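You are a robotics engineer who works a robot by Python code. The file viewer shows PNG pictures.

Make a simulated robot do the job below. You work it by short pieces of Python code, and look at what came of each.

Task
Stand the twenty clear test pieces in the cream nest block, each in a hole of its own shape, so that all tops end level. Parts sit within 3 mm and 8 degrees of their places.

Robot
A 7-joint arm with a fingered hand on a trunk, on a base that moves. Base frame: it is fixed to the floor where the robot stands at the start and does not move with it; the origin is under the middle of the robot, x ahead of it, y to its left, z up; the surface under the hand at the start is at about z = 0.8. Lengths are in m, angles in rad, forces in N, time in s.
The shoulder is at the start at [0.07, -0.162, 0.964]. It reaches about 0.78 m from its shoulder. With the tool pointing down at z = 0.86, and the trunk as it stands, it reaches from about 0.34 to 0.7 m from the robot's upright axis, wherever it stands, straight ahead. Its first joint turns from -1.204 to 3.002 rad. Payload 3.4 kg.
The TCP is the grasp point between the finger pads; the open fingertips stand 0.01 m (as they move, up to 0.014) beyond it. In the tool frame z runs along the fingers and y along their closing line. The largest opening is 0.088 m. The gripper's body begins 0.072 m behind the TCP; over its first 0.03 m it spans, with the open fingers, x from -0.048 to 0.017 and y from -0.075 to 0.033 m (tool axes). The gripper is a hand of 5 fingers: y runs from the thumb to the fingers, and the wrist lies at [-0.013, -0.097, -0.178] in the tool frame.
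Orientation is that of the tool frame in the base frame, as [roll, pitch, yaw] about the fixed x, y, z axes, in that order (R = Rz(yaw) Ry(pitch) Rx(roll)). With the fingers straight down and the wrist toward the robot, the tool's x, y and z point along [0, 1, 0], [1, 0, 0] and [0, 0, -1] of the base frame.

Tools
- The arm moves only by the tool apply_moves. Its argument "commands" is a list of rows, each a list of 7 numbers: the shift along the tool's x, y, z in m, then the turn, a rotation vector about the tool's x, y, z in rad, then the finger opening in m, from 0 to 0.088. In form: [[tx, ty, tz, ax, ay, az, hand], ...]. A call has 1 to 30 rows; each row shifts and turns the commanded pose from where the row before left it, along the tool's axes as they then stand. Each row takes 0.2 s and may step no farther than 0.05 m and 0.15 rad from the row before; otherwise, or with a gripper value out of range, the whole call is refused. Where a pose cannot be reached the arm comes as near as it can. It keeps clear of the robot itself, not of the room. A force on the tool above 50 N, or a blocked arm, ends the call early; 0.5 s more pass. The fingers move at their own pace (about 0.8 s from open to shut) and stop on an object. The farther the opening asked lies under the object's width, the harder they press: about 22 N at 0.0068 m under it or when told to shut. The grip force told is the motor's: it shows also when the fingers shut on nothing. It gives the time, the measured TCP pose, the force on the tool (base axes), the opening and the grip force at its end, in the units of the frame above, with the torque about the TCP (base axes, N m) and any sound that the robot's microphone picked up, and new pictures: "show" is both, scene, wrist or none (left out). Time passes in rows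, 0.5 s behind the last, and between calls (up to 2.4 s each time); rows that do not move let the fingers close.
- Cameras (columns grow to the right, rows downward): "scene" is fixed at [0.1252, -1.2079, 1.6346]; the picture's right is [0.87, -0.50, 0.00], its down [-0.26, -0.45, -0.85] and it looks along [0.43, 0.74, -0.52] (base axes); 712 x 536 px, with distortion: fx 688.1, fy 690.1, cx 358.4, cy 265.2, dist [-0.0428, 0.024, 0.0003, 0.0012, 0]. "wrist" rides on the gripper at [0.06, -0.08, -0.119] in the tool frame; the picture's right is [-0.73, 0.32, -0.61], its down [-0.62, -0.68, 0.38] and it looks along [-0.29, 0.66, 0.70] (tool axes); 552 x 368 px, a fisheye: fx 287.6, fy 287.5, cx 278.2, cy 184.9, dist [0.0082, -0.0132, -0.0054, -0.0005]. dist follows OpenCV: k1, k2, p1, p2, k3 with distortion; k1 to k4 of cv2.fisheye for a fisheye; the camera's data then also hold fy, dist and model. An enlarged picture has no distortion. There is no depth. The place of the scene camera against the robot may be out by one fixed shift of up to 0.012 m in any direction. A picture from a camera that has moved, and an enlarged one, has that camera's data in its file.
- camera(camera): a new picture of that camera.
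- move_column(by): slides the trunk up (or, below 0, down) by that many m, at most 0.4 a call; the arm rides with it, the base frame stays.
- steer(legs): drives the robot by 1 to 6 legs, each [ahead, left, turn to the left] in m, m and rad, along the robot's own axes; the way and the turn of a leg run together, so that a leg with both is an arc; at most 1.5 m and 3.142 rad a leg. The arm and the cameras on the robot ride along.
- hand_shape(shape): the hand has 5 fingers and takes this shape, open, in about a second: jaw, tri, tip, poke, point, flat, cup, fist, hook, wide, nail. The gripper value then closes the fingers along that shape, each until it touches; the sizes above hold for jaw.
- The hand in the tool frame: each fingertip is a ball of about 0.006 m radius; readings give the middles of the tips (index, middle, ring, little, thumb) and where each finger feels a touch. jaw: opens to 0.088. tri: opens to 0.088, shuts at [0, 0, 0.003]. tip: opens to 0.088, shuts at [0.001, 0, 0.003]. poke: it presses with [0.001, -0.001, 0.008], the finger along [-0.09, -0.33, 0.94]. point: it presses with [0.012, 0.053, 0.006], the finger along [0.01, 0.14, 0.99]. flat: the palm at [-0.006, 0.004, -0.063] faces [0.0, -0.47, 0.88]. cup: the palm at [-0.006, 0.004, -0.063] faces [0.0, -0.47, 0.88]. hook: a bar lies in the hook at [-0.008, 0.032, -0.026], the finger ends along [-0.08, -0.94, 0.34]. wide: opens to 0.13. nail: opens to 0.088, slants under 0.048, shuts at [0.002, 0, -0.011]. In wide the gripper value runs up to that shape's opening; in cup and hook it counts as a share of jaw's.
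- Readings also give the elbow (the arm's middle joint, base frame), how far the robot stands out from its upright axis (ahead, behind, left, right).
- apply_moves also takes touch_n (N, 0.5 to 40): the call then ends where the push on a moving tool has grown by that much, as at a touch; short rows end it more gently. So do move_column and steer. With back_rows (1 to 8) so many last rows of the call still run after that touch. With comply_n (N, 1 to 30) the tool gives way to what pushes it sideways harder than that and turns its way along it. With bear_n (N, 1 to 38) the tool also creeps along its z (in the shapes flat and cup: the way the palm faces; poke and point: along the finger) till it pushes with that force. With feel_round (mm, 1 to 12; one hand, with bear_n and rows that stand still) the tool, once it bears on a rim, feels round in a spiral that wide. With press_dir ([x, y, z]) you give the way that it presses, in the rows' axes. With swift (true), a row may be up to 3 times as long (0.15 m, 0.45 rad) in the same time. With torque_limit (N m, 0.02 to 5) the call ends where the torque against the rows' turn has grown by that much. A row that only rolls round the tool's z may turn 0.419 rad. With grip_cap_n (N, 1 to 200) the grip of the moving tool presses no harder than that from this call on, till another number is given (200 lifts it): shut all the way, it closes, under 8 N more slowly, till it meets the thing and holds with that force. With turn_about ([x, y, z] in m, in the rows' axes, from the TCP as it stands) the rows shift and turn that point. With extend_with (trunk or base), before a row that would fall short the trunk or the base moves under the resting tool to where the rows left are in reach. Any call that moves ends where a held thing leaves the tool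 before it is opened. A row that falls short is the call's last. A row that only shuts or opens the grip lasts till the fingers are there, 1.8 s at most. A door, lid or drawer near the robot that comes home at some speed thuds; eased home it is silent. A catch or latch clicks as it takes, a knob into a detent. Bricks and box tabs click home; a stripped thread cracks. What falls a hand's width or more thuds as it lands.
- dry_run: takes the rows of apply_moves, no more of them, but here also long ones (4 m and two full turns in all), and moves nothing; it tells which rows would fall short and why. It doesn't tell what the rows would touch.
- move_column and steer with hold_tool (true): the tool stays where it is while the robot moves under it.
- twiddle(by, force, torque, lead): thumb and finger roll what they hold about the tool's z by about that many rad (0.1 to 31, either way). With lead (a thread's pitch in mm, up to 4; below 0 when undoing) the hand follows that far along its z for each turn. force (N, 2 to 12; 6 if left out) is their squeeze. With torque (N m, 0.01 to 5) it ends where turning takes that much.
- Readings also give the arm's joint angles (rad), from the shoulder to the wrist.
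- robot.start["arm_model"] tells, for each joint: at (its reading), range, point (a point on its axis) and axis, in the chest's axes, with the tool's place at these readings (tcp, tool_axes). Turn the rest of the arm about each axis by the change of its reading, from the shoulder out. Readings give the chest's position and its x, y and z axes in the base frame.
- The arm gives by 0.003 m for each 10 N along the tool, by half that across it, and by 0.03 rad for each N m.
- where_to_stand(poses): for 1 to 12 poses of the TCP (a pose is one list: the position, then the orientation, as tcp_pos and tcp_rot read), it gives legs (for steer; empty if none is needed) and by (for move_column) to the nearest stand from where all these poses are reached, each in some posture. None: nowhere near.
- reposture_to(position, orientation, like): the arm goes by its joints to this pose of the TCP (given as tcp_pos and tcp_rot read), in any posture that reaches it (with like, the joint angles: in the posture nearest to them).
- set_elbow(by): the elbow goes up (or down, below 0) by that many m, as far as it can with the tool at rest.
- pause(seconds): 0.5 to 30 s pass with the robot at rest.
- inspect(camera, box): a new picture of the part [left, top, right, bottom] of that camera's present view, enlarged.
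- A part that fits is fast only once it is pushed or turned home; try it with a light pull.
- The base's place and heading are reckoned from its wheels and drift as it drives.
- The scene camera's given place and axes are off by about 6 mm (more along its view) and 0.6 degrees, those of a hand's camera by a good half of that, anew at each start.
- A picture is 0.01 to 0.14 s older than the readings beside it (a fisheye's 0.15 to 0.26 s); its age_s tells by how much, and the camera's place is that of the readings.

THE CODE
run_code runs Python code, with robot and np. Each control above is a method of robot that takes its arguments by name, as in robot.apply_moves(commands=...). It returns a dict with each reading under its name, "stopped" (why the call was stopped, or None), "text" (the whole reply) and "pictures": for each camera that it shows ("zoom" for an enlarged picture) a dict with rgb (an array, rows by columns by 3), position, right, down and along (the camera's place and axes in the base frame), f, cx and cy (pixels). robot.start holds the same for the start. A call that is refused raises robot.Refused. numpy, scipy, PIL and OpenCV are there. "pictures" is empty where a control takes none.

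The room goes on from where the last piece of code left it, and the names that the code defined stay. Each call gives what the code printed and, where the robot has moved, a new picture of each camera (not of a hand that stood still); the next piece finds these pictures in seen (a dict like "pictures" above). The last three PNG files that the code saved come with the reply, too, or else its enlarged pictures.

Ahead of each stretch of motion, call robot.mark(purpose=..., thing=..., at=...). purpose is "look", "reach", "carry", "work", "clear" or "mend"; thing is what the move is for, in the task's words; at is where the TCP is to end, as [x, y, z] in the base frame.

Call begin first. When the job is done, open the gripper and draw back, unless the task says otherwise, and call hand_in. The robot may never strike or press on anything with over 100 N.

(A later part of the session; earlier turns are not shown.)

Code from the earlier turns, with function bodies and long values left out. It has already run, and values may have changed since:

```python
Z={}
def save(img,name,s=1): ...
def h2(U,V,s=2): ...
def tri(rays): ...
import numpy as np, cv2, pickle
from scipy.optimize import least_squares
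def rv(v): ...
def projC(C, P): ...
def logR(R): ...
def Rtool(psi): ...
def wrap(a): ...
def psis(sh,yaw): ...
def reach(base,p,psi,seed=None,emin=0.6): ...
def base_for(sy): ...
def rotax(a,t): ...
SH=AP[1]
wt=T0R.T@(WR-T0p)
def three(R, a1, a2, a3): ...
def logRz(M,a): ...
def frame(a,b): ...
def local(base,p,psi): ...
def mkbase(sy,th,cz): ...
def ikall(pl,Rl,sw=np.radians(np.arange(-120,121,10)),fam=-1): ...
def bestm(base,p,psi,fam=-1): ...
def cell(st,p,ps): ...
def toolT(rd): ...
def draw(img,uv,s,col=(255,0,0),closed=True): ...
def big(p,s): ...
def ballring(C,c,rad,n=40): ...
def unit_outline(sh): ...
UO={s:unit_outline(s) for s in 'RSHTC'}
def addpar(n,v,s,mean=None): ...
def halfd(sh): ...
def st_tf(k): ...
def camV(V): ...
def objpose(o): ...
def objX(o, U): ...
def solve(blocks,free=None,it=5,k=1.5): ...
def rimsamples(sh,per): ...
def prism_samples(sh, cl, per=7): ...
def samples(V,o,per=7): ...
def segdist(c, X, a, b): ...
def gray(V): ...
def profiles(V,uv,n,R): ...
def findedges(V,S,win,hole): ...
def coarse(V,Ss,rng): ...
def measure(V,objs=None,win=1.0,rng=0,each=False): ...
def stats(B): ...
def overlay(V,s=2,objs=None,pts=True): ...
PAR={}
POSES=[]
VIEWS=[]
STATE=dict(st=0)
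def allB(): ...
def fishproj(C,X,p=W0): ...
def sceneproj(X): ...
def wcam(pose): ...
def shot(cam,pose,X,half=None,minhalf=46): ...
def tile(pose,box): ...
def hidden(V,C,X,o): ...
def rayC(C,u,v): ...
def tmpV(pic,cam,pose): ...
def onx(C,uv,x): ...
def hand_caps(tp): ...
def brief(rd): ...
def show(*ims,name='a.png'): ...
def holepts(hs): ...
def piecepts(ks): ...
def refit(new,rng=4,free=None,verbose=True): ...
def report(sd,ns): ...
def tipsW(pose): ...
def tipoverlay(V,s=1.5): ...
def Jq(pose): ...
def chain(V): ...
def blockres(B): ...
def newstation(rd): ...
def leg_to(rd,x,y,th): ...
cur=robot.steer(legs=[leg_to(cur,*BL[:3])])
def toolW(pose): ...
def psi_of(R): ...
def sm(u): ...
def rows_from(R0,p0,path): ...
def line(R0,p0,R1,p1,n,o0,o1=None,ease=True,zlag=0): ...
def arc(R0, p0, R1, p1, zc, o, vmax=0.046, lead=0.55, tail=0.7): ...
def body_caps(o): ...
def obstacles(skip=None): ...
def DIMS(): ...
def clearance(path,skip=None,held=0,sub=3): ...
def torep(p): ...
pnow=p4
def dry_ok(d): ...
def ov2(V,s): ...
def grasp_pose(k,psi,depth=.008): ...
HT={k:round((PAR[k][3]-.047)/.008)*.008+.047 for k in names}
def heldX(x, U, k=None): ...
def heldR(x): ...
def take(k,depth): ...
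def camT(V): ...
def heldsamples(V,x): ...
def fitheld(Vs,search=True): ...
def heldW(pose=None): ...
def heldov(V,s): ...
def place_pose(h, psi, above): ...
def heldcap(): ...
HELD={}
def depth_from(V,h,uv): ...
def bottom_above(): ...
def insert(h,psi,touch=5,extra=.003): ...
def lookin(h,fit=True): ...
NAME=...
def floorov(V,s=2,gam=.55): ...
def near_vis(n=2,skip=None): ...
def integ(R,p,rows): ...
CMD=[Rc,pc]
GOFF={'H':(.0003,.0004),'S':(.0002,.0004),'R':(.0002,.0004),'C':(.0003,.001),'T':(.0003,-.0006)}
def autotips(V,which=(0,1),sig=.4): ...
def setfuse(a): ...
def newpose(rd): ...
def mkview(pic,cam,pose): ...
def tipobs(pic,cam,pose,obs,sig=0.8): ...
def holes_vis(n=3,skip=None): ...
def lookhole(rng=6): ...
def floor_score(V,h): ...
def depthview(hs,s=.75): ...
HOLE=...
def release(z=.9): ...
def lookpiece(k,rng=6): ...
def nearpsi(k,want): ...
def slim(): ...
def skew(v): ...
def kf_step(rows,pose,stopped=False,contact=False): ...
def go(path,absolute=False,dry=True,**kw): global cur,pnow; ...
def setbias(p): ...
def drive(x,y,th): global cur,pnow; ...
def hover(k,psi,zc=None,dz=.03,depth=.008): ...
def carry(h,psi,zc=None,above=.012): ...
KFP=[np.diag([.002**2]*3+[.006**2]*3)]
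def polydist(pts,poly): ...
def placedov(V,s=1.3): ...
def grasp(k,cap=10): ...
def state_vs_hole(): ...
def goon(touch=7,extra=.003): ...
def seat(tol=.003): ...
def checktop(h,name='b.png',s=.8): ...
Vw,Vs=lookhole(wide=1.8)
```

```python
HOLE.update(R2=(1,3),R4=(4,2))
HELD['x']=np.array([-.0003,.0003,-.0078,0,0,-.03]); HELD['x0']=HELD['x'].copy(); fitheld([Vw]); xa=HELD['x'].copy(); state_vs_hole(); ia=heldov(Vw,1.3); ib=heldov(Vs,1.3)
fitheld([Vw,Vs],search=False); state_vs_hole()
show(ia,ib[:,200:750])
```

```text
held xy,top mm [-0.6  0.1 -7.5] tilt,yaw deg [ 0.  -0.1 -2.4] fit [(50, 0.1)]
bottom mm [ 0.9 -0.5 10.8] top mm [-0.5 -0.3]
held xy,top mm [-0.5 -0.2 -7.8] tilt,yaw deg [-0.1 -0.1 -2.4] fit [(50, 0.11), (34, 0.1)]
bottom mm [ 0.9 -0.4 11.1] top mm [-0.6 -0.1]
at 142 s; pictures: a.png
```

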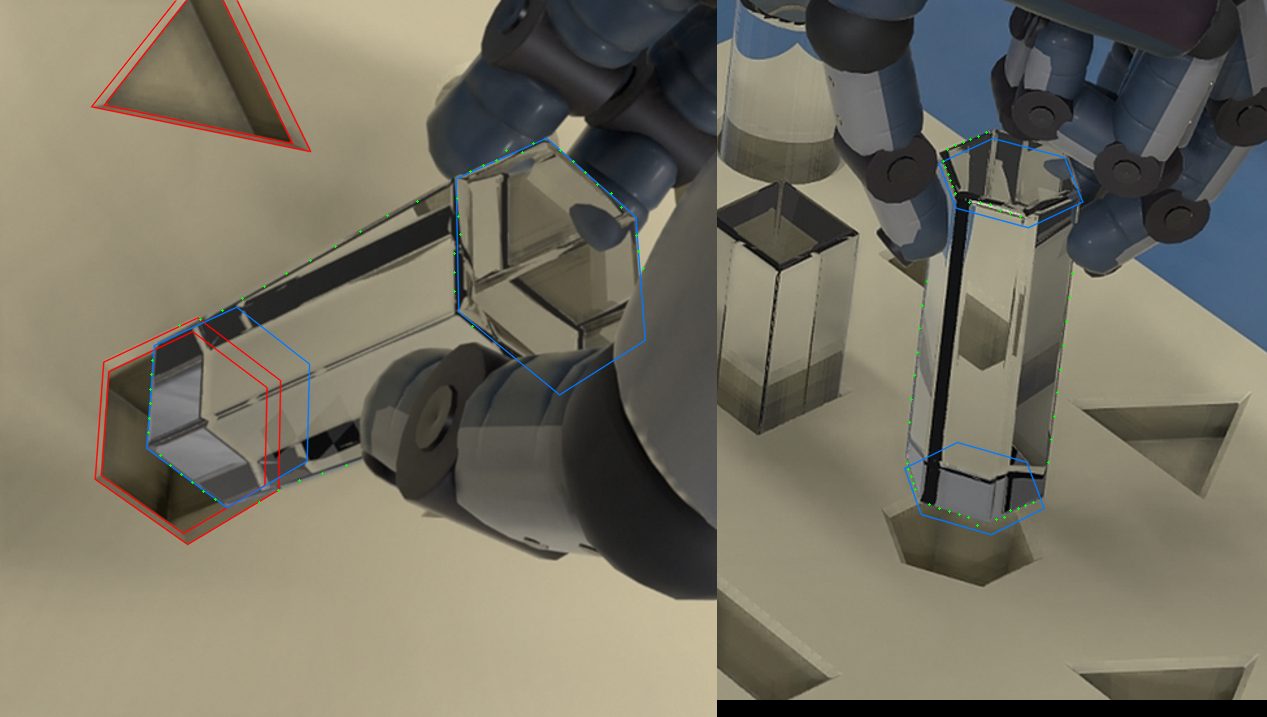

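```python
lh=r'''
def scenefix(Vs):
    x=HELD['x']; R,p=toolW(pnow); S=heldsamples(Vs,x); Cs=camV(Vs); X=heldX(x,S['U'])@R.T+p
    if len(X)<15: print('scene: too few edges'); return
    los=heldW()[0].mean(0)-wcam(pnow)[1]; F=frame(los,np.array([1.,0,0])); sig=np.array([.002,.0003,.0003])
    sh,sc,q=coarse(Vs,[S],4); S['uv']=S['uv']+sh; off=findedges(Vs,S,.8,False); ok=np.isfinite(off); m=(S['uv']+np.nan_to_num(off)[:,None]*S['n'])[ok]; n=S['n'][ok]; Vs['HM']=m
    def f(t): return np.r_[((projC(Cs,X[ok]+F@t)-m)*n).sum(1)/(sc*np.where(S['sil'][ok],.9,1.6)),t/sig]
    t=least_squares(f,np.zeros(3),x_scale=sig,loss='soft_l1').x; e=np.median(np.abs(((projC(Cs,X[ok]+F@t)-m)*n).sum(1)/sc))
    print('scene shift',np.round(sh/sc,1),'q',round(q,1),'t',np.round(t*1e3,1),'res',round(e,2))
    if e<.45 and abs(t[0])<.0045: PAR['pn%d'%pnow][:3]+=F@t
def holeshow(Vw,Vs):
    h=STATE['hole'][0]; ims=[]
    for V in (Vw,Vs):
        im=heldov(V,1.1); O=UO[objpose(h)[0]]; draw(im,projC(camV(V),objX(h,np.c_[O,np.ones(len(O))])),1.1,(255,0,0)); ims.append(im)
    show(ims[0][60:-40],ims[1][40:-45,160:620])
def lookhole(rng=6,wide=1.5):
    h,psi=STATE['hole']; Vw,Vs=lookin(h)
    new=[Vw]+[shot('w',pnow,holepts([j])) for j in holes_vis(3,h)]
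    refit(new,rng=rng); fitheld([Vw],wide=wide); HELD['x0']=HELD['x'].copy(); scenefix(Vs); state_vs_hole(); holeshow(Vw,Vs); return Vw,Vs
'''
open('lh3.py','w').write(lh); exec(lh)
HELD['x']=xa; scenefix(Vs); state_vs_hole(); holeshow(Vw,Vs)
```

```text
scene shift [ 0.2 -2.2] q 3.6 t [-1.8  0.8  0.2] res 0.12
bottom mm [ 1.2  0.2 12.6] top mm [-0.2  0.4]
at 142 s; pictures: a.png
```

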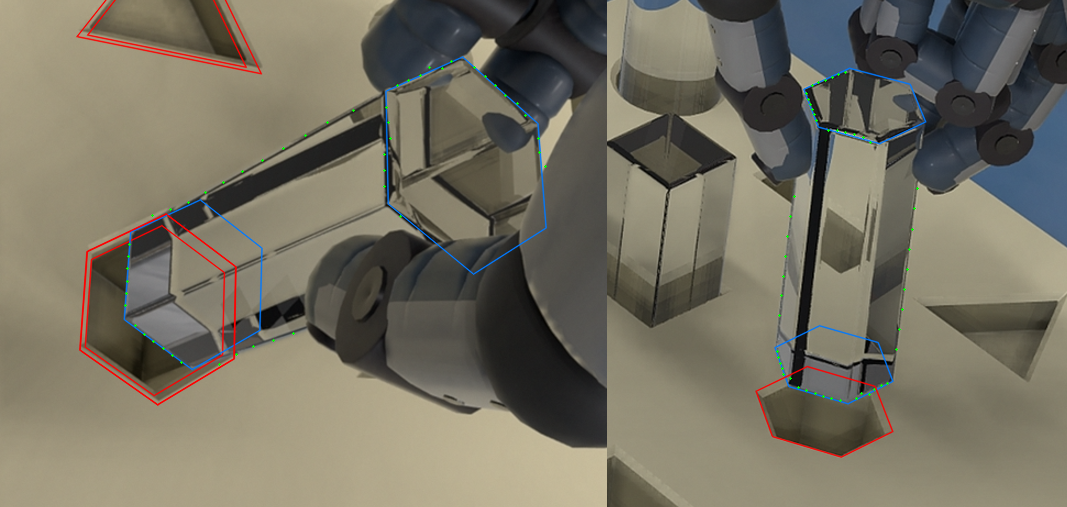

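```python
lh=lh.replace('sig=np.array([.002,.0003,.0003])','sig=np.array([.002,.00014,.00014])'); open('lh3.py','w').write(lh); exec(lh)
PAR['pn%d'%pnow][0]-=.0004
seat(); release()
hover('C4',np.radians(25)); Vw,Vs=lookpiece('C4'); checktop((2,2))
```

```text
correction mm [ 0.4 -0.4 -8.6] deg [0.1 1.1 0.4]
clearance (0.0309, 'S2')
t 144.5 n 11 stop  | err mm [1.  0.5 0.7] mrad [ 0. -2. -8.] | F [-0.2, 0.7, 5.8] open 0.0190 grip 10.2 q [ 1.42  1.53 -1.62  0.8   1.55 -0.79  0.26] z 1.088 elb 1.08
bottom mm -36.3 wanted -34.0
release clearance (0.0261, 'S2')
t 147.1 n 3 stop  | err mm [-0.5 -1.3 -2.1] mrad [ 1.  1. -1.] | F [-0.1, -1.0, -0.6] open 0.0337 grip 0.1 q [ 1.49  1.55 -1.54  0.82  1.45 -0.9   0.26] z 1.087 elb 1.09
clearance path (0.0158, 'C4') grasp (0.5884, 'box')
t 150.7 n 16 stop  | err mm [-1.7  0.5 -0.4] mrad [-1.  1. -2.] | F [0.5, -1.0, 0.3] open 0.0381 grip 0.1 q [ 1.44  1.32 -1.53  2.26  0.91 -1.2   1.13] z 1.089 elb 1.07
tips [(0, [0.4, -0.2], 34), (1, [-0.1, 0.8], 29)]
shifts [(array([-2. ,  1.1]), np.float64(3.5)), (array([-0.8,  1.8]), np.float64(4.4)), (array([-1.8,  2.4]), np.float64(3.4))]
[(56, 0.124), (104, 0.095), (115, 0.09)]
C4 in tool mm [-0.6  2.  24.7] pn [ 0.3 -0.1  2.5  0.4 -0.7  0.7]
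at 151 s; pictures: scene, wrist, a.png, b.png
```

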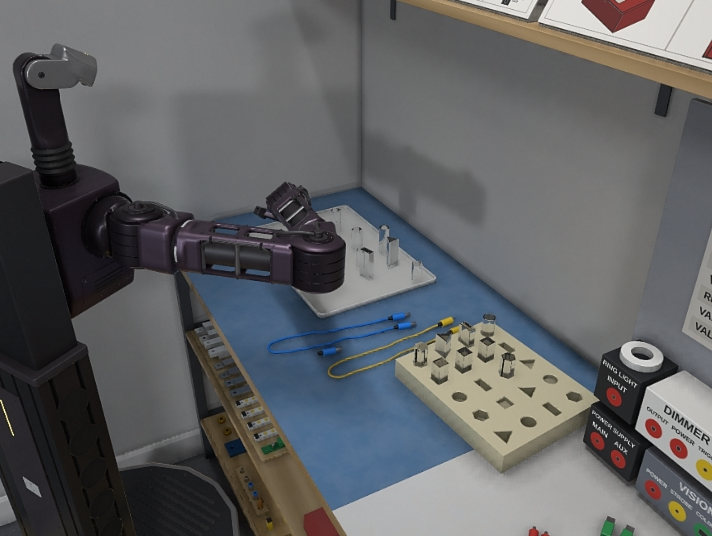

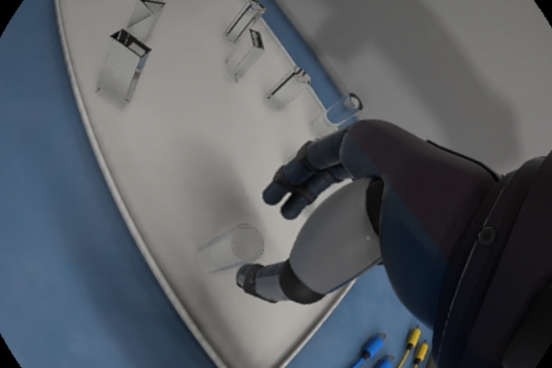

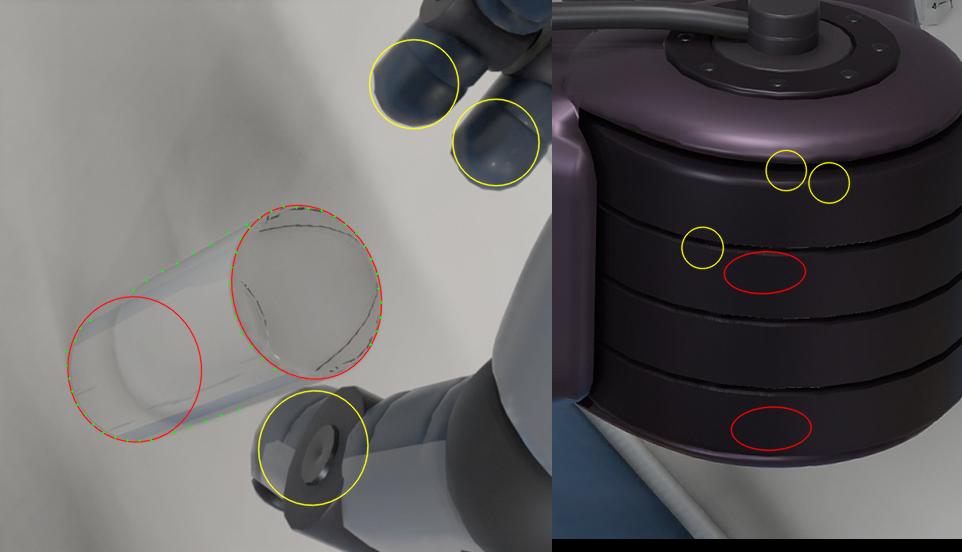

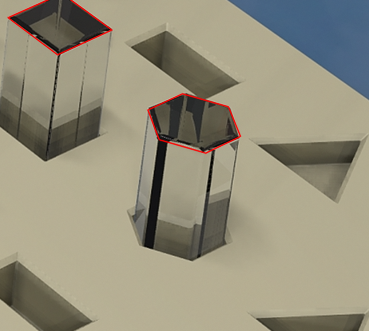

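```python
Vg=grasp('C4'); carry(HOLE['C4'],np.radians(-5)); Vw,Vs=lookhole()
```

```text
t 154.3 n 6 stop  | err mm [ 0.5 -0.7 -1.9] mrad [ 1.  1. -3.] | F [0.2, -0.1, 0.5] open 0.0190 grip 9.1 q [ 1.35  1.31 -1.57  2.24  0.8  -1.13  1.17] z 1.089 elb 1.07
tips [[0.0072, 0.0148, 0.0033], [-0.008, 0.0139, 0.0027], [0.0001, -0.0158, 0.0015]] [[0.0042, 0.0111, 0.0029], [-0.0052, 0.0099, 0.0031], None, None, [0.0003, -0.0127, 0.0019]]
held xy,top mm [  0.7   0.3 -10.2] tilt,yaw deg [ 0.5 -0.7 -0. ] fit [(63, 0.06)]
carry clearance (0.0106, 'H3') psi -5.0
t 159.3 n 19 stop  | err mm [ 1.  -0.8  0.6] mrad [-0.  4.  2.] | F [0.1, -0.1, -0.8] open 0.0170 grip 9.9 q [ 1.64  1.96 -1.63  1.27  1.64 -0.92 -0.15] z 1.085 elb 1.07
shifts [(array([ 1.8, -0.4]), np.float64(6.8)), (array([ 1.8, -0.5]), np.float64(7.0)), (array([ 1.8, -0.6]), np.float64(5.9)), (array([ 1.8, -0.5]), np.float64(6.7))]
[(44, 0.043), (27, 0.02), (18, 0.03), (26, 0.016)]
held xy,top mm [ 0.6  0.9 -9.4] tilt,yaw deg [ 1.2 -1.7  0. ] fit [(63, 0.07)]
scene shift [ 0.2 -1.4] q 3.1 t [-1.3  0.8  0.1] res 0.24
bottom mm [ 0.1 -0.1 11.9] top mm [1.1 0.7]
at 159 s; pictures: scene, wrist, a.png
```

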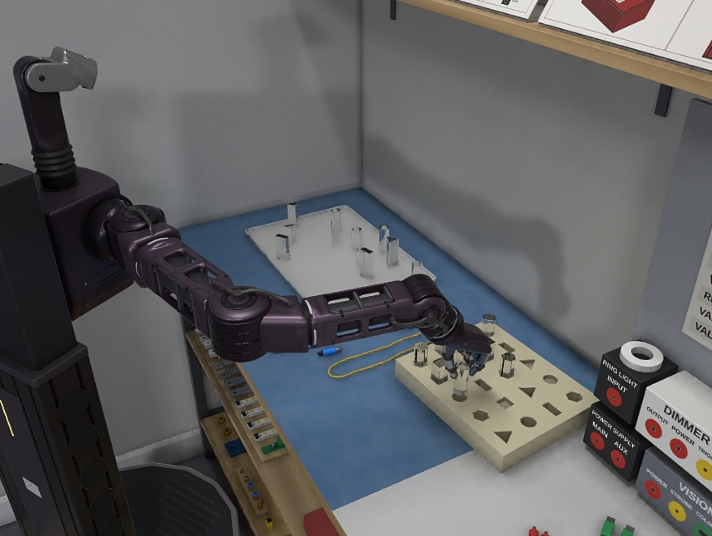

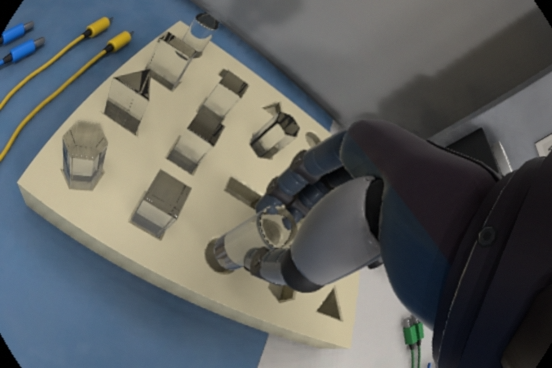

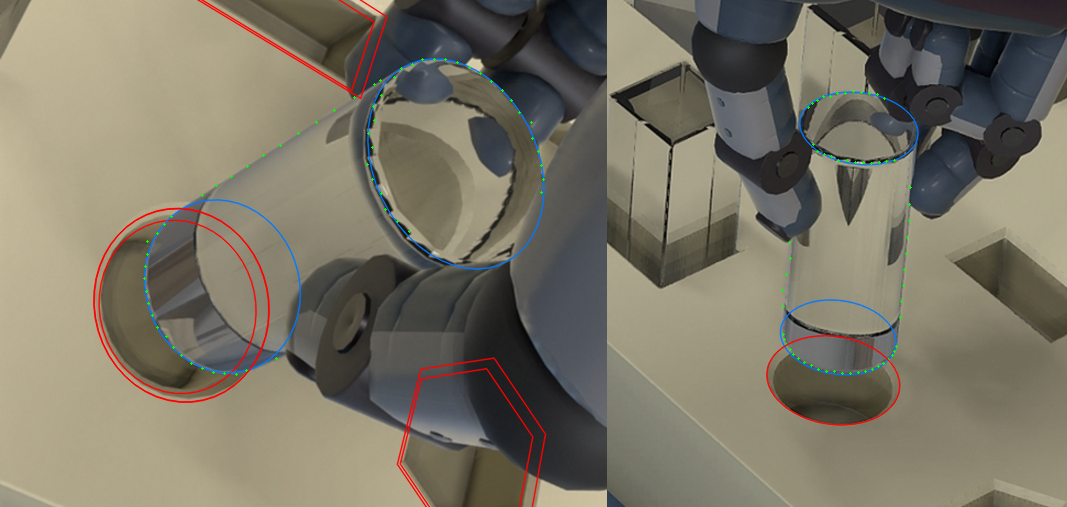

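```python
lh=lh.replace("PAR['pn%d'%pnow][:3]+=F@t","PAR['pn%d'%pnow][:3]+=F@(t*[1,.5,.5])"); open('lh3.py','w').write(lh); exec(lh)
PAR['pn%d'%pnow][0]-=.0004
seat(); release()
hover('R3',nearpsi('R3',-25)); Vw,Vs=lookpiece('R3'); checktop((2,0))
```

```text
correction mm [-0.5 -0.6 -7.9] deg [ 0.9 -1.  -0.1]
clearance (0.0327, 'S4')
t 161.7 n 7 stop stopped in row 7: the force on the tool changed by as much a | err mm [ 0.2 -1.5  1.6] mrad [ 2. -5. -2.] | F [-1.1, 0.2, 1.6] open 0.0171 grip 10.4 q [ 1.68  1.97 -1.76  1.25  1.7  -0.81 -0.19] z 1.085 elb 1.07
bottom mm -19.4 wanted -18.0
release clearance (0.0379, 'S4')
t 163.3 n 3 stop  | err mm [ 0.   0.3 -0.3] mrad [-1. -1.  1.] | F [0.7, 0.4, -0.2] open 0.0338 grip 0.2 q [ 1.64  1.98 -1.63  1.27  1.67 -0.91 -0.16] z 1.084 elb 1.08
clearance path (0.0161, 'R3') grasp (0.0121, 'H2')
t 168.7 n 21 stop  | err mm [ 0.4 -0.1  0.6] mrad [ 2. -0. -2.] | F [0.8, 0.0, 0.3] open 0.0296 grip 0.0 q [ 1.83  0.33 -2.19  1.17  1.36 -1.3   1.84] z 1.084 elb 1.14
tips [(0, [-0.2, -0.3], 34), (1, [-1.3, -0.8], 32)]
shifts [(array([-0.1,  0.4]), np.float64(3.9)), (array([0.2, 0.2]), np.float64(5.9))]
[(60, 0.079), (50, 0.193)]
R3 in tool mm [-0.2 -0.4 22.5] pn [ 0.4  0.  -0.   0.4  0.1  0.7]
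at 169 s; pictures: scene, wrist, a.png, b.png
```

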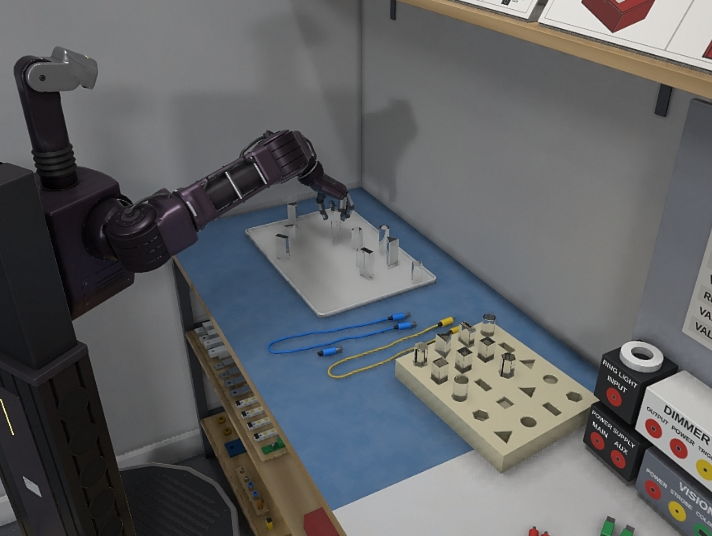

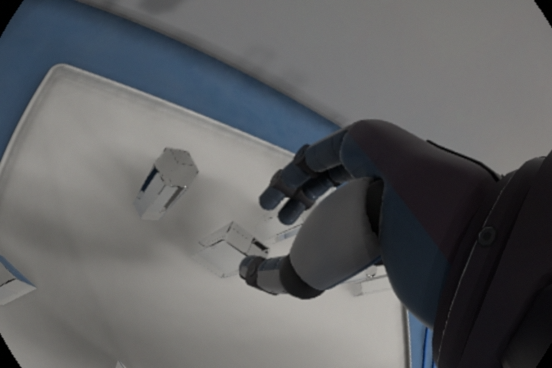

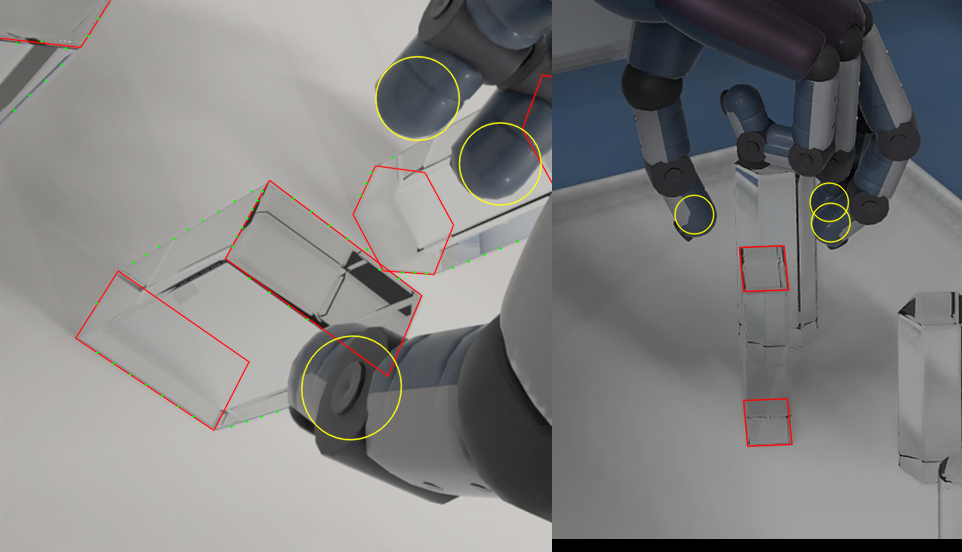

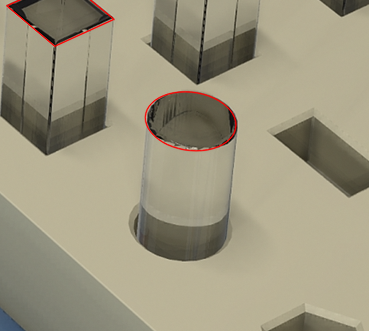

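```python
GOFF['R']=(.0002,0.); GOFF['S']=(.0002,.0002)
Vg=grasp('R3'); carry(HOLE['R3'],np.radians(3)); Vw,Vs=lookhole(wide=1.8)
```

```text
t 171.3 n 6 stop  | err mm [-1.2  0.3 -0.9] mrad [ 3.  1. -3.] | F [0.2, 0.0, 0.5] open 0.0070 grip 10.3 q [ 1.76  0.32 -2.2   1.16  1.32 -1.27  1.88] z 1.084 elb 1.13
tips [[0.008, 0.0071, 0.0044], [-0.0072, 0.0091, 0.0028], [-0.0014, -0.0141, 0.0023]] [[0.007, 0.0031, 0.0037], [-0.0075, 0.0053, 0.0031], None, None, [-0.0003, -0.0103, 0.0032]]
held xy,top mm [ 0.9 -4.1 -8. ] tilt,yaw deg [-0.1  0.1  5.9] fit [(51, 0.07)]
carry clearance (0.0106, 'S1') psi -2.8
t 177.3 n 24 stop  | err mm [ 0.1  0.1 -0.9] mrad [-2.  4. -7.] | F [0.1, -0.5, -1.9] open 0.0081 grip 10.1 q [ 2.29  1.76 -2.03  0.96  1.48 -1.08 -0.28] z 1.084 elb 1.05
shifts [(array([0.3, 0.5]), np.float64(4.5)), (array([0.4, 0.4]), np.float64(7.7)), (array([0.6, 0.8]), np.float64(6.2)), (array([0.4, 0.4]), np.float64(5.9))]
[(35, 0.023), (31, 0.021), (51, 0.019), (32, 0.019)]
held xy,top mm [ 1.  -1.8 -8.8] tilt,yaw deg [0.3 3.2 2.9] fit [(54, 0.05)]
scene shift [-0.5 -2.2] q 2.6 t [-1.8  0.5  0.1] res 0.26
bottom mm [ 1.9  3.5 13.1] top mm [2.4 0.5]
at 177 s; pictures: scene, wrist, a.png
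```

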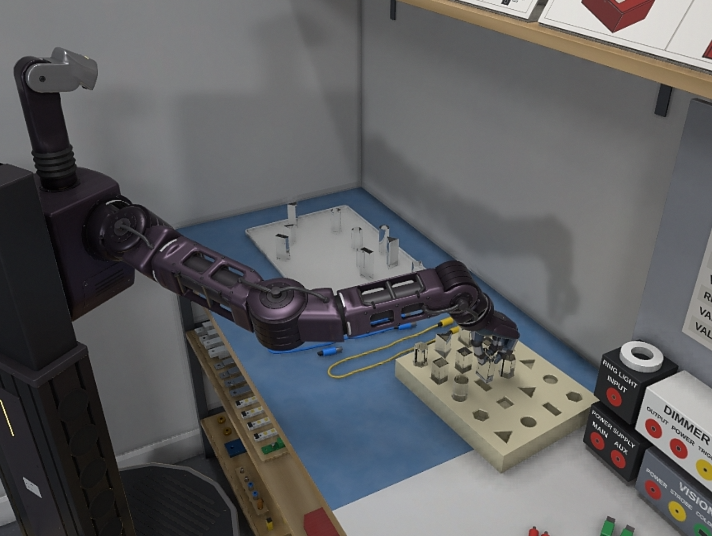

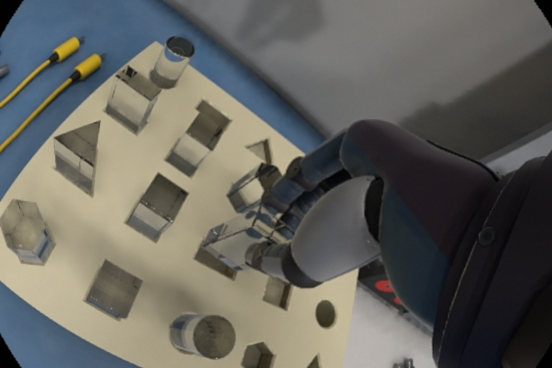

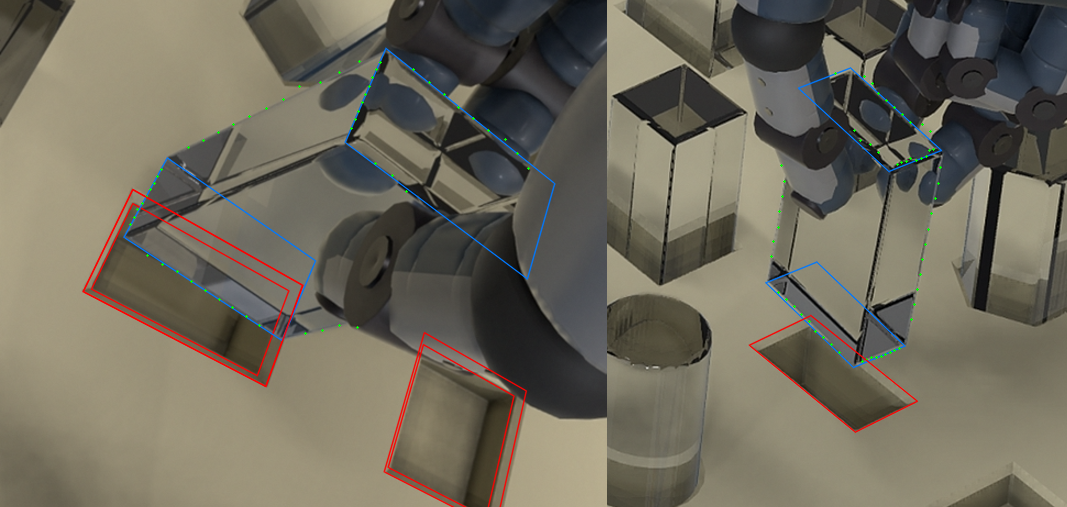

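```python
seat(); release()
hover('H2',nearpsi('H2',5)); Vw,Vs=lookpiece('H2'); checktop((2,1))
```

```text
correction mm [-2.2 -0.9 -8.9] deg [-3.1 -0.6  3.2]
clearance (0.0147, 'H4')
t 179.3 n 7 stop  | err mm [ 1.1 -1.   2. ] mrad [ 2. -5.  1.] | F [-0.5, 0.6, 5.4] open 0.0088 grip 9.2 q [ 2.26  1.79 -2.12  0.99  1.54 -0.96 -0.35] z 1.085 elb 1.04
bottom mm -19.0 wanted -18.0
release clearance (0.0053, 'H4')
t 181.8 n 3 stop  | err mm [-1.2 -0.2 -3.2] mrad [2. 3. 1.] | F [-0.4, 0.0, -1.1] open 0.0234 grip 0.1 q [ 2.25  1.78 -2.    1.    1.48 -1.06 -0.33] z 1.085 elb 1.05
clearance path (0.0158, 'H2') grasp (0.0134, 'C2')
t 186.8 n 19 stop  | err mm [-1.3 -0.8 -0.3] mrad [-0.  5.  2.] | F [-0.2, 0.7, -1.1] open 0.0359 grip 0.0 q [ 1.79  0.66 -2.06  1.33  1.19 -1.    1.27] z 1.086 elb 1.13
tips [(0, [0.8, 0.8], 34), (1, [0.3, -0.9], 31)]
shifts [(array([0.1, 1.5]), np.float64(5.0)), (array([-0.4,  0.6]), np.float64(5.9)), (array([0.2, 1.5]), np.float64(4.7))]
[(48, 0.137), (50, 0.153), (116, 0.121)]
H2 in tool mm [ 0.5  0.4 21.4] pn [ 1.2  0.5 -0.3  0.1 -0.6 -1. ]
at 187 s; pictures: scene, wrist, a.png, b.png
```

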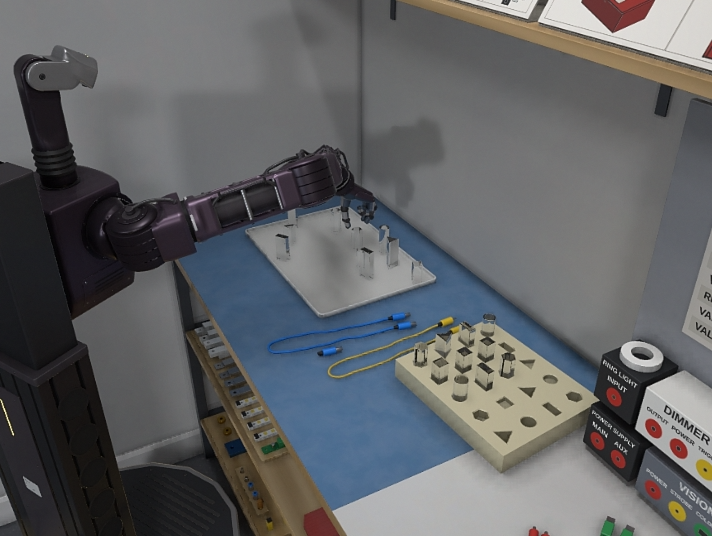

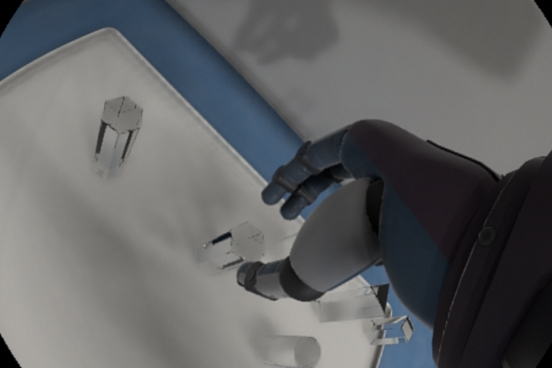

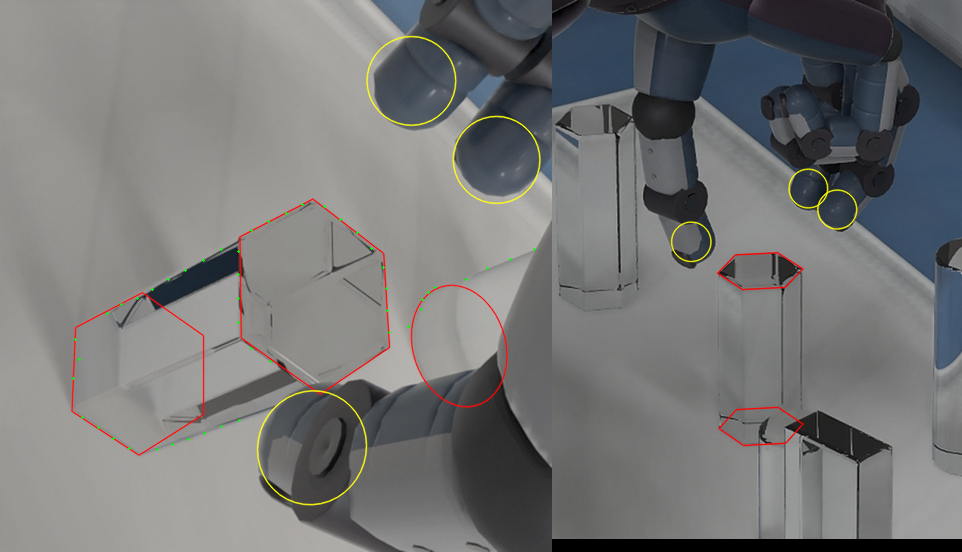

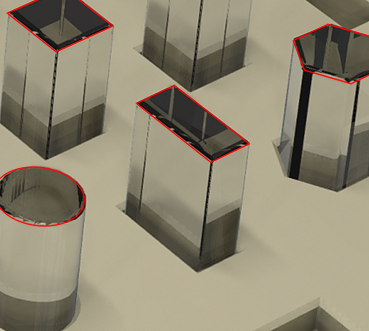

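```python
Vg=grasp('H2'); carry(HOLE['H2'],np.radians(-27)); Vw,Vs=lookhole(wide=1.8)
```

```text
t 189.2 n 6 stop  | err mm [-0.6 -1.6  0.8] mrad [ 4. -5. -6.] | F [-0.5, 0.1, 0.5] open 0.0174 grip 6.6 q [ 1.73  0.65 -2.06  1.33  1.12 -0.95  1.33] z 1.086 elb 1.11
tips [[0.0082, 0.0129, 0.0037], [-0.0077, 0.0117, 0.0019], [-0.001, -0.0148, 0.0027]] [[0.0068, 0.0108, 0.0046], [-0.0036, 0.0092, 0.0017], None, None, [0.0006, -0.0108, 0.0022]]
held xy,top mm [ 2.4 -0.  -6.2] tilt,yaw deg [ 1.4 -0.4  8.8] fit [(56, 0.08)]
carry clearance (0.0106, 'T3') psi -35.8
t 195.2 n 24 stop  | err mm [ 0.8 -0.2 -0.3] mrad [ 4.  1. -2.] | F [-0.8, 0.3, -0.5] open 0.0173 grip 10.4 q [ 1.71  1.92 -1.64  1.2   1.22 -1.    0.48] z 1.083 elb 1.07
shifts [(array([-0.2, -0.4]), np.float64(6.7)), (array([-0.3, -0.7]), np.float64(7.0)), (array([-0.3, -0.5]), np.float64(8.9)), (array([-0.3, -0.6]), np.float64(6.3))]
[(31, 0.023), (32, 0.051), (71, 0.02), (21, 0.027)]
held xy,top mm [ 3.1  0.1 -7.4] tilt,yaw deg [ 2.1 -1.  12.1] fit [(58, 0.02)]
scene shift [ 0.6 -1. ] q 3.9 t [-0.7  0.4  0.1] res 0.36
bottom mm [ 0.2  0.5 13.4] top mm [1.2 0.3]
at 195 s; pictures: scene, wrist, a.png
```

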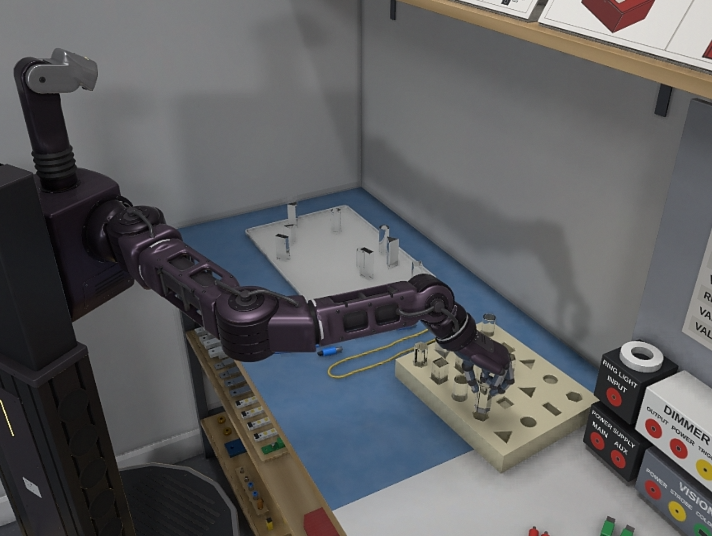

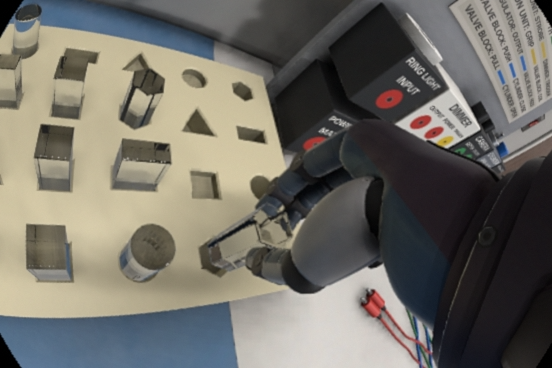

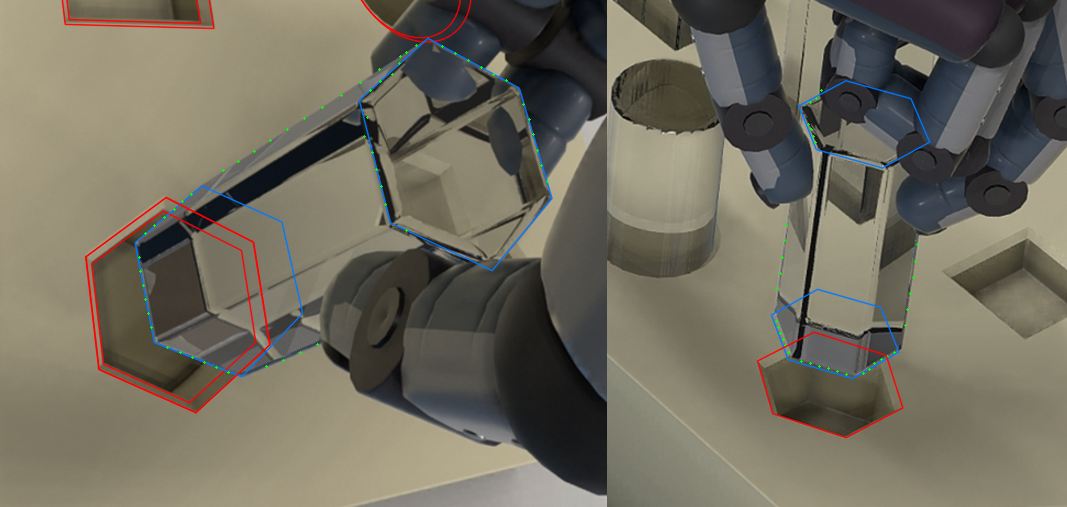

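```python
Vb=tile(pnow,[255,0,455,190]); VIEWS.pop(); save(Vb['pic']['rgb'],'c.png',1.6)
seat(); release()
hover('T1',nearpsi('T1',36)); Vw,Vs=lookpiece('T1'); checktop((3,0))
```

```text
correction mm [-1.2 -0.3 -9.4] deg [-0.2 -1.  -3.2]
clearance (0.0305, 'C4')
t 196.9 n 7 stop  | err mm [-0.4 -0.2  3.1] mrad [-2. -5.  2.] | F [-0.9, -0.2, 3.3] open 0.0178 grip 10.3 q [ 1.7   1.93 -1.77  1.23  1.18 -0.88  0.63] z 1.082 elb 1.07
bottom mm -17.9 wanted -18.0
release clearance (0.027, 'C4')
t 199.1 n 3 stop  | err mm [ 1.1  0.1 -3.4] mrad [ 1.  1. -0.] | F [-0.3, 0.2, 0.4] open 0.0299 grip 0.1 q [ 1.68  1.94 -1.66  1.25  1.18 -0.97  0.59] z 1.083 elb 1.07
clearance path (0.0143, 'T1') grasp (0.0545, 'T2')
t 205.4 n 26 stop  | err mm [ 0.5 -0.1  0.4] mrad [2. 7. 2.] | F [0.1, -0.3, 0.1] open 0.0338 grip 0.1 q [ 1.56  0.31 -1.61  1.12  1.14 -1.04  0.8 ] z 1.084 elb 1.08
tips [(0, [-0.4, -0.8], 33), (1, [-0.3, 0.5], 33)]
shifts [(array([-0.1,  0.7]), np.float64(6.2)), (array([0.3, 0.8]), np.float64(4.2))]
[(43, 0.085), (54, 0.066)]
T1 in tool mm [-0.  -1.3 22.6] pn [0.1 0.6 0.1 0.5 0.5 0.1]
at 205 s; pictures: scene, wrist, c.png, a.png, b.png
```

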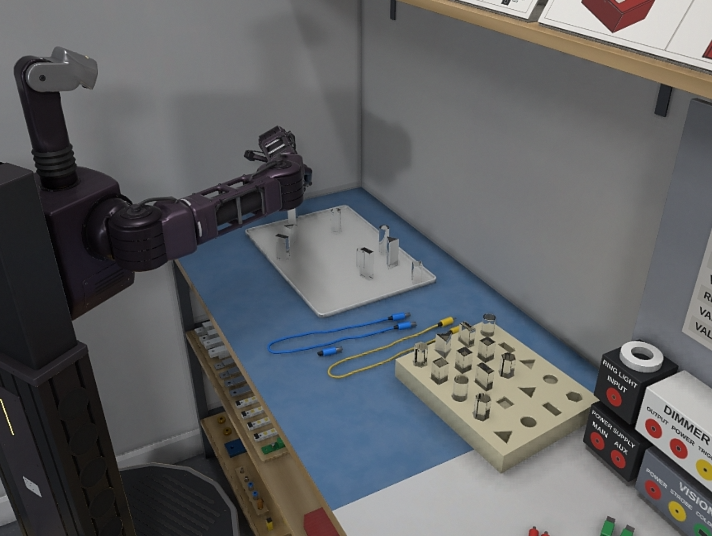

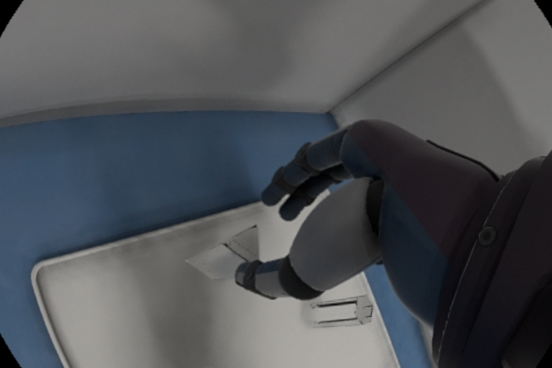

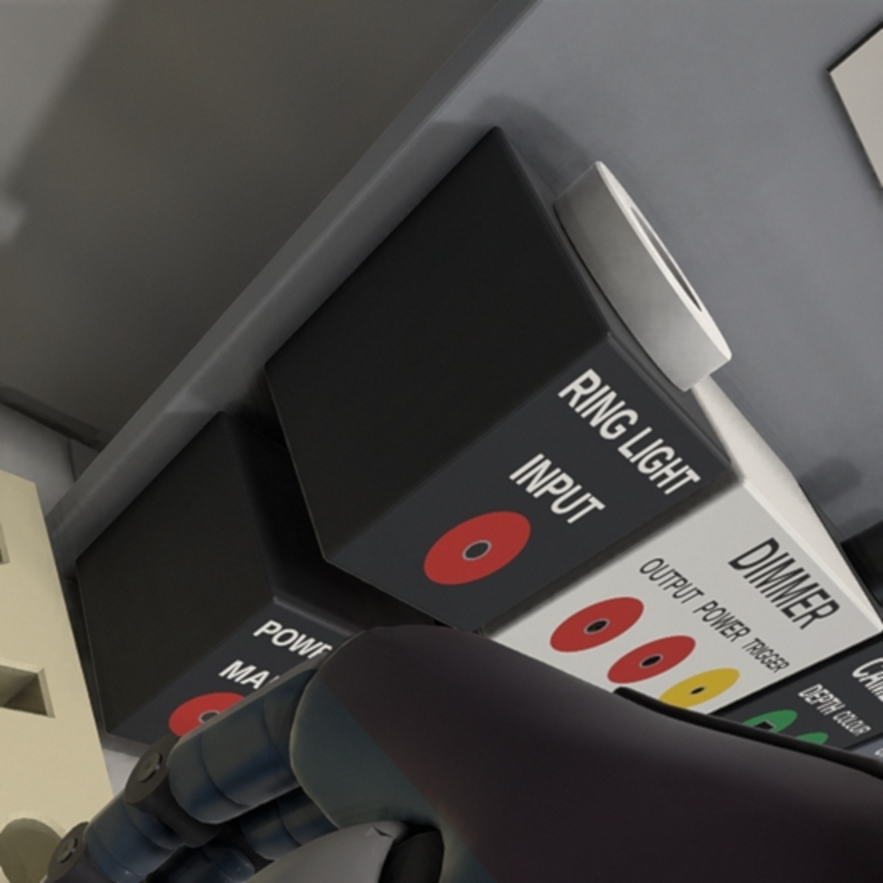

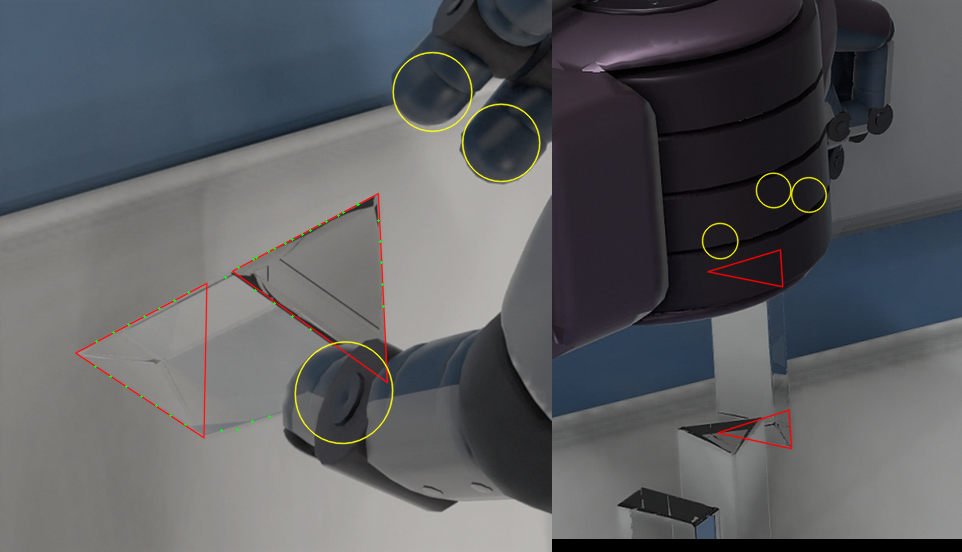

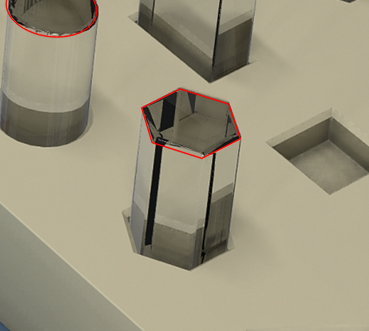

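```python
Cw=camV(Vb); Cs=camV(tmpV(Z['e3'],'s',0))
for nm,a,b in (('up top front',(608,333),(659,136)),('up bot front',(326,560),(623,297)),('up top back',(497,127),(806,78)),('low top front',(274,597),(613,335))):
    X,e=tri([rayC(Cw,*h2(*a,1.6)),rayC(Cs,*h2(*b,1.6))]); print(nm,X,np.round(e,4))
print('hole 4,3',objpose((4,3))[1],'4,2',objpose((4,2))[1]); print('station',PAR['st2'])
def dist(base,p,psi):
    pl,Rl=local(base,p,psi); return np.linalg.norm(pl+Rl@wt-SH)
PS={'T1':36,'H1':9,'T4':-23,'C2':10,'T2':14,'R2':31,'R4':14,'S3':-24,'C3':20}
HS={'T1':3,'H1':-27,'T4':3,'C2':-30,'T2':3,'R2':3,'R4':3,'S3':3,'C3':-30}
for th_ in (35,45):
  for by in (-0.11,-0.13,-0.15,-0.17,-0.21,-0.23,-0.25,-0.27):
    base=(0.170+0.05*by,by,np.radians(th_),1.085)
    print(th_,by,' '.join('%s %d/%d'%(k,1e3*dist(base,[*PAR[k][:2],.798+HT[k]],nearpsi(k,PS[k])),1e3*dist(base,[*objpose(HOLE[k])[1],.871],np.radians(HS[k]))) for k in PS))
save(np.zeros((8,8,3)),'a.png')
```

```text
up top front [ 0.8409 -0.686   0.9944] [0.0001 0.0001]
up bot front [ 0.8405 -0.6865  0.914 ] [0.0001 0.0001]
up top back [ 0.9182 -0.6895  0.9944] [0.0001 0.0001]
low top front [ 0.8407 -0.686   0.8945] [0.0006 0.0006]
hole 4,3 [ 0.8828 -0.6193] 4,2 [ 0.8279 -0.6222]
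station [ 0.0003  0.0005  0.0005 -0.0004  0.0004  0.0015]
35 -0.11 T1 552/566 H1 561/614 T4 507/542 C2 525/535 T2 472/571 R2 383/539 R4 414/607 S3 498/530 C3 444/578
35 -0.13 T1 567/554 H1 574/602 T4 516/526 C2 533/522 T2 487/560 R2 397/530 R4 421/593 S3 504/516 C3 452/567
35 -0.15 T1 582/542 H1 588/591 T4 525/511 C2 542/509 T2 503/550 R2 412/521 R4 428/580 S3 510/503 C3 460/558
35 -0.17 T1 597/530 H1 602/581 T4 535/496 C2 552/496 T2 519/541 R2 427/514 R4 436/567 S3 517/490 C3 470/549
35 -0.21 T1 629/508 H1 630/561 T4 556/467 C2 573/472 T2 552/525 R2 459/501 R4 455/543 S3 532/466 C3 490/532
35 -0.23 T1 646/498 H1 645/552 T4 567/453 C2 584/461 T2 569/517 R2 475/495 R4 465/531 S3 541/454 C3 501/525
35 -0.25 T1 662/489 H1 661/544 T4 579/440 C2 595/451 T2 586/510 R2 491/490 R4 476/521 S3 550/444 C3 513/519
35 -0.27 T1 679/480 H1 676/536 T4 592/427 C2 608/441 T2 603/504 R2 508/486 R4 488/510 S3 560/434 C3 525/513
45 -0.11 T1 523/575 H1 533/621 T4 485/557 C2 503/546 T2 443/576 R2 355/541 R4 395/618 S3 480/541 C3 423/583
45 -0.13 T1 538/562 H1 546/609 T4 493/541 C2 510/532 T2 458/565 R2 369/532 R4 400/603 S3 485/526 C3 430/571
45 -0.15 T1 553/549 H1 560/597 T4 502/525 C2 519/518 T2 474/554 R2 383/522 R4 407/590 S3 490/512 C3 438/561
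45 -0.17 T1 568/537 H1 573/586 T4 511/509 C2 528/505 T2 489/544 R2 398/514 R4 414/576 S3 496/499 C3 446/551
45 -0.21 T1 600/513 H1 602/564 T4 531/479 C2 548/479 T2 522/525 R2 429/498 R4 431/550 S3 510/473 C3 465/532
45 -0.23 T1 616/502 H1 617/554 T4 542/464 C2 558/467 T2 539/516 R2 445/491 R4 440/538 S3 518/460 C3 476/524
45 -0.25 T1 632/491 H1 632/545 T4 553/450 C2 569/455 T2 556/509 R2 462/485 R4 451/526 S3 527/449 C3 487/516
45 -0.27 T1 649/482 H1 647/536 T4 565/436 C2 581/445 T2 573/502 R2 478/480 R4 462/515 S3 536/438 C3 498/510
at 205 s; pictures: a.png
```

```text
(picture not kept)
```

```python
BOX=(np.array([[.840,-.685],[.835,-.99],[1.03,-.99],[1.03,-.692]]),1.01)
dh=r'''
def drive_hold(x,y,th):
    global cur,pnow
    cur=robot.steer(legs=[leg_to(cur,x,y,th)],hold_tool=True); newstation(cur); pnow=newpose(cur); P=POSES[pnow]
    CMD[:]=[rv(.5*logR(P['R']@CMD[0].T))@CMD[0],P['p'].copy()]; KFP[0]=np.diag([.0015**2]*3+[.005**2]*3)
    print('drive',cur['stopped'],cur['robot x, y, heading'],cur['tcp_pos'],cur['tcp_rot'],cur['joint angles'],cur['clock'])
'''
open('dh.py','w').write(dh); exec(dh)
print(cur['tcp_pos'],cur['tcp_rot'])
robot.mark(purpose="reach",thing=NAME['T'],at=torep(grasp_pose('T1',nearpsi('T1',36))[1]))
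drive_hold(0.164,-0.143,np.radians(45))
Vw,Vs=lookpiece('T1',rng=10); print(PAR['st3'])
```

```text
[0.7732, 0.2541, 0.8898] [-3.136, -0.005, 2.196]
drive None [0.1622, -0.1372, 0.784] [0.771, 0.2549, 0.8912] [-3.138, -0.006, 2.199] [1.573, 0.363, -1.632, 0.855, 1.18, -1.03, 0.778] 208.2
tips [(0, [-0.3, -0.8], 34), (1, [-0.2, 0.5], 31)]
shifts [(array([-2.9, -1.7]), np.float64(7.4)), (array([-1.6, -1.3]), np.float64(5.6))]
[(36, 0.086), (53, 0.107)]
T1 in tool mm [ 1.  -0.4 23.1] pn [ 0.   0.  -0.1  0.8 -0.4 -0. ]
[ 0.0016  0.0011 -0.0002  0.001  -0.0001 -0.0012]
at 208 s; pictures: scene, wrist, a.png
```

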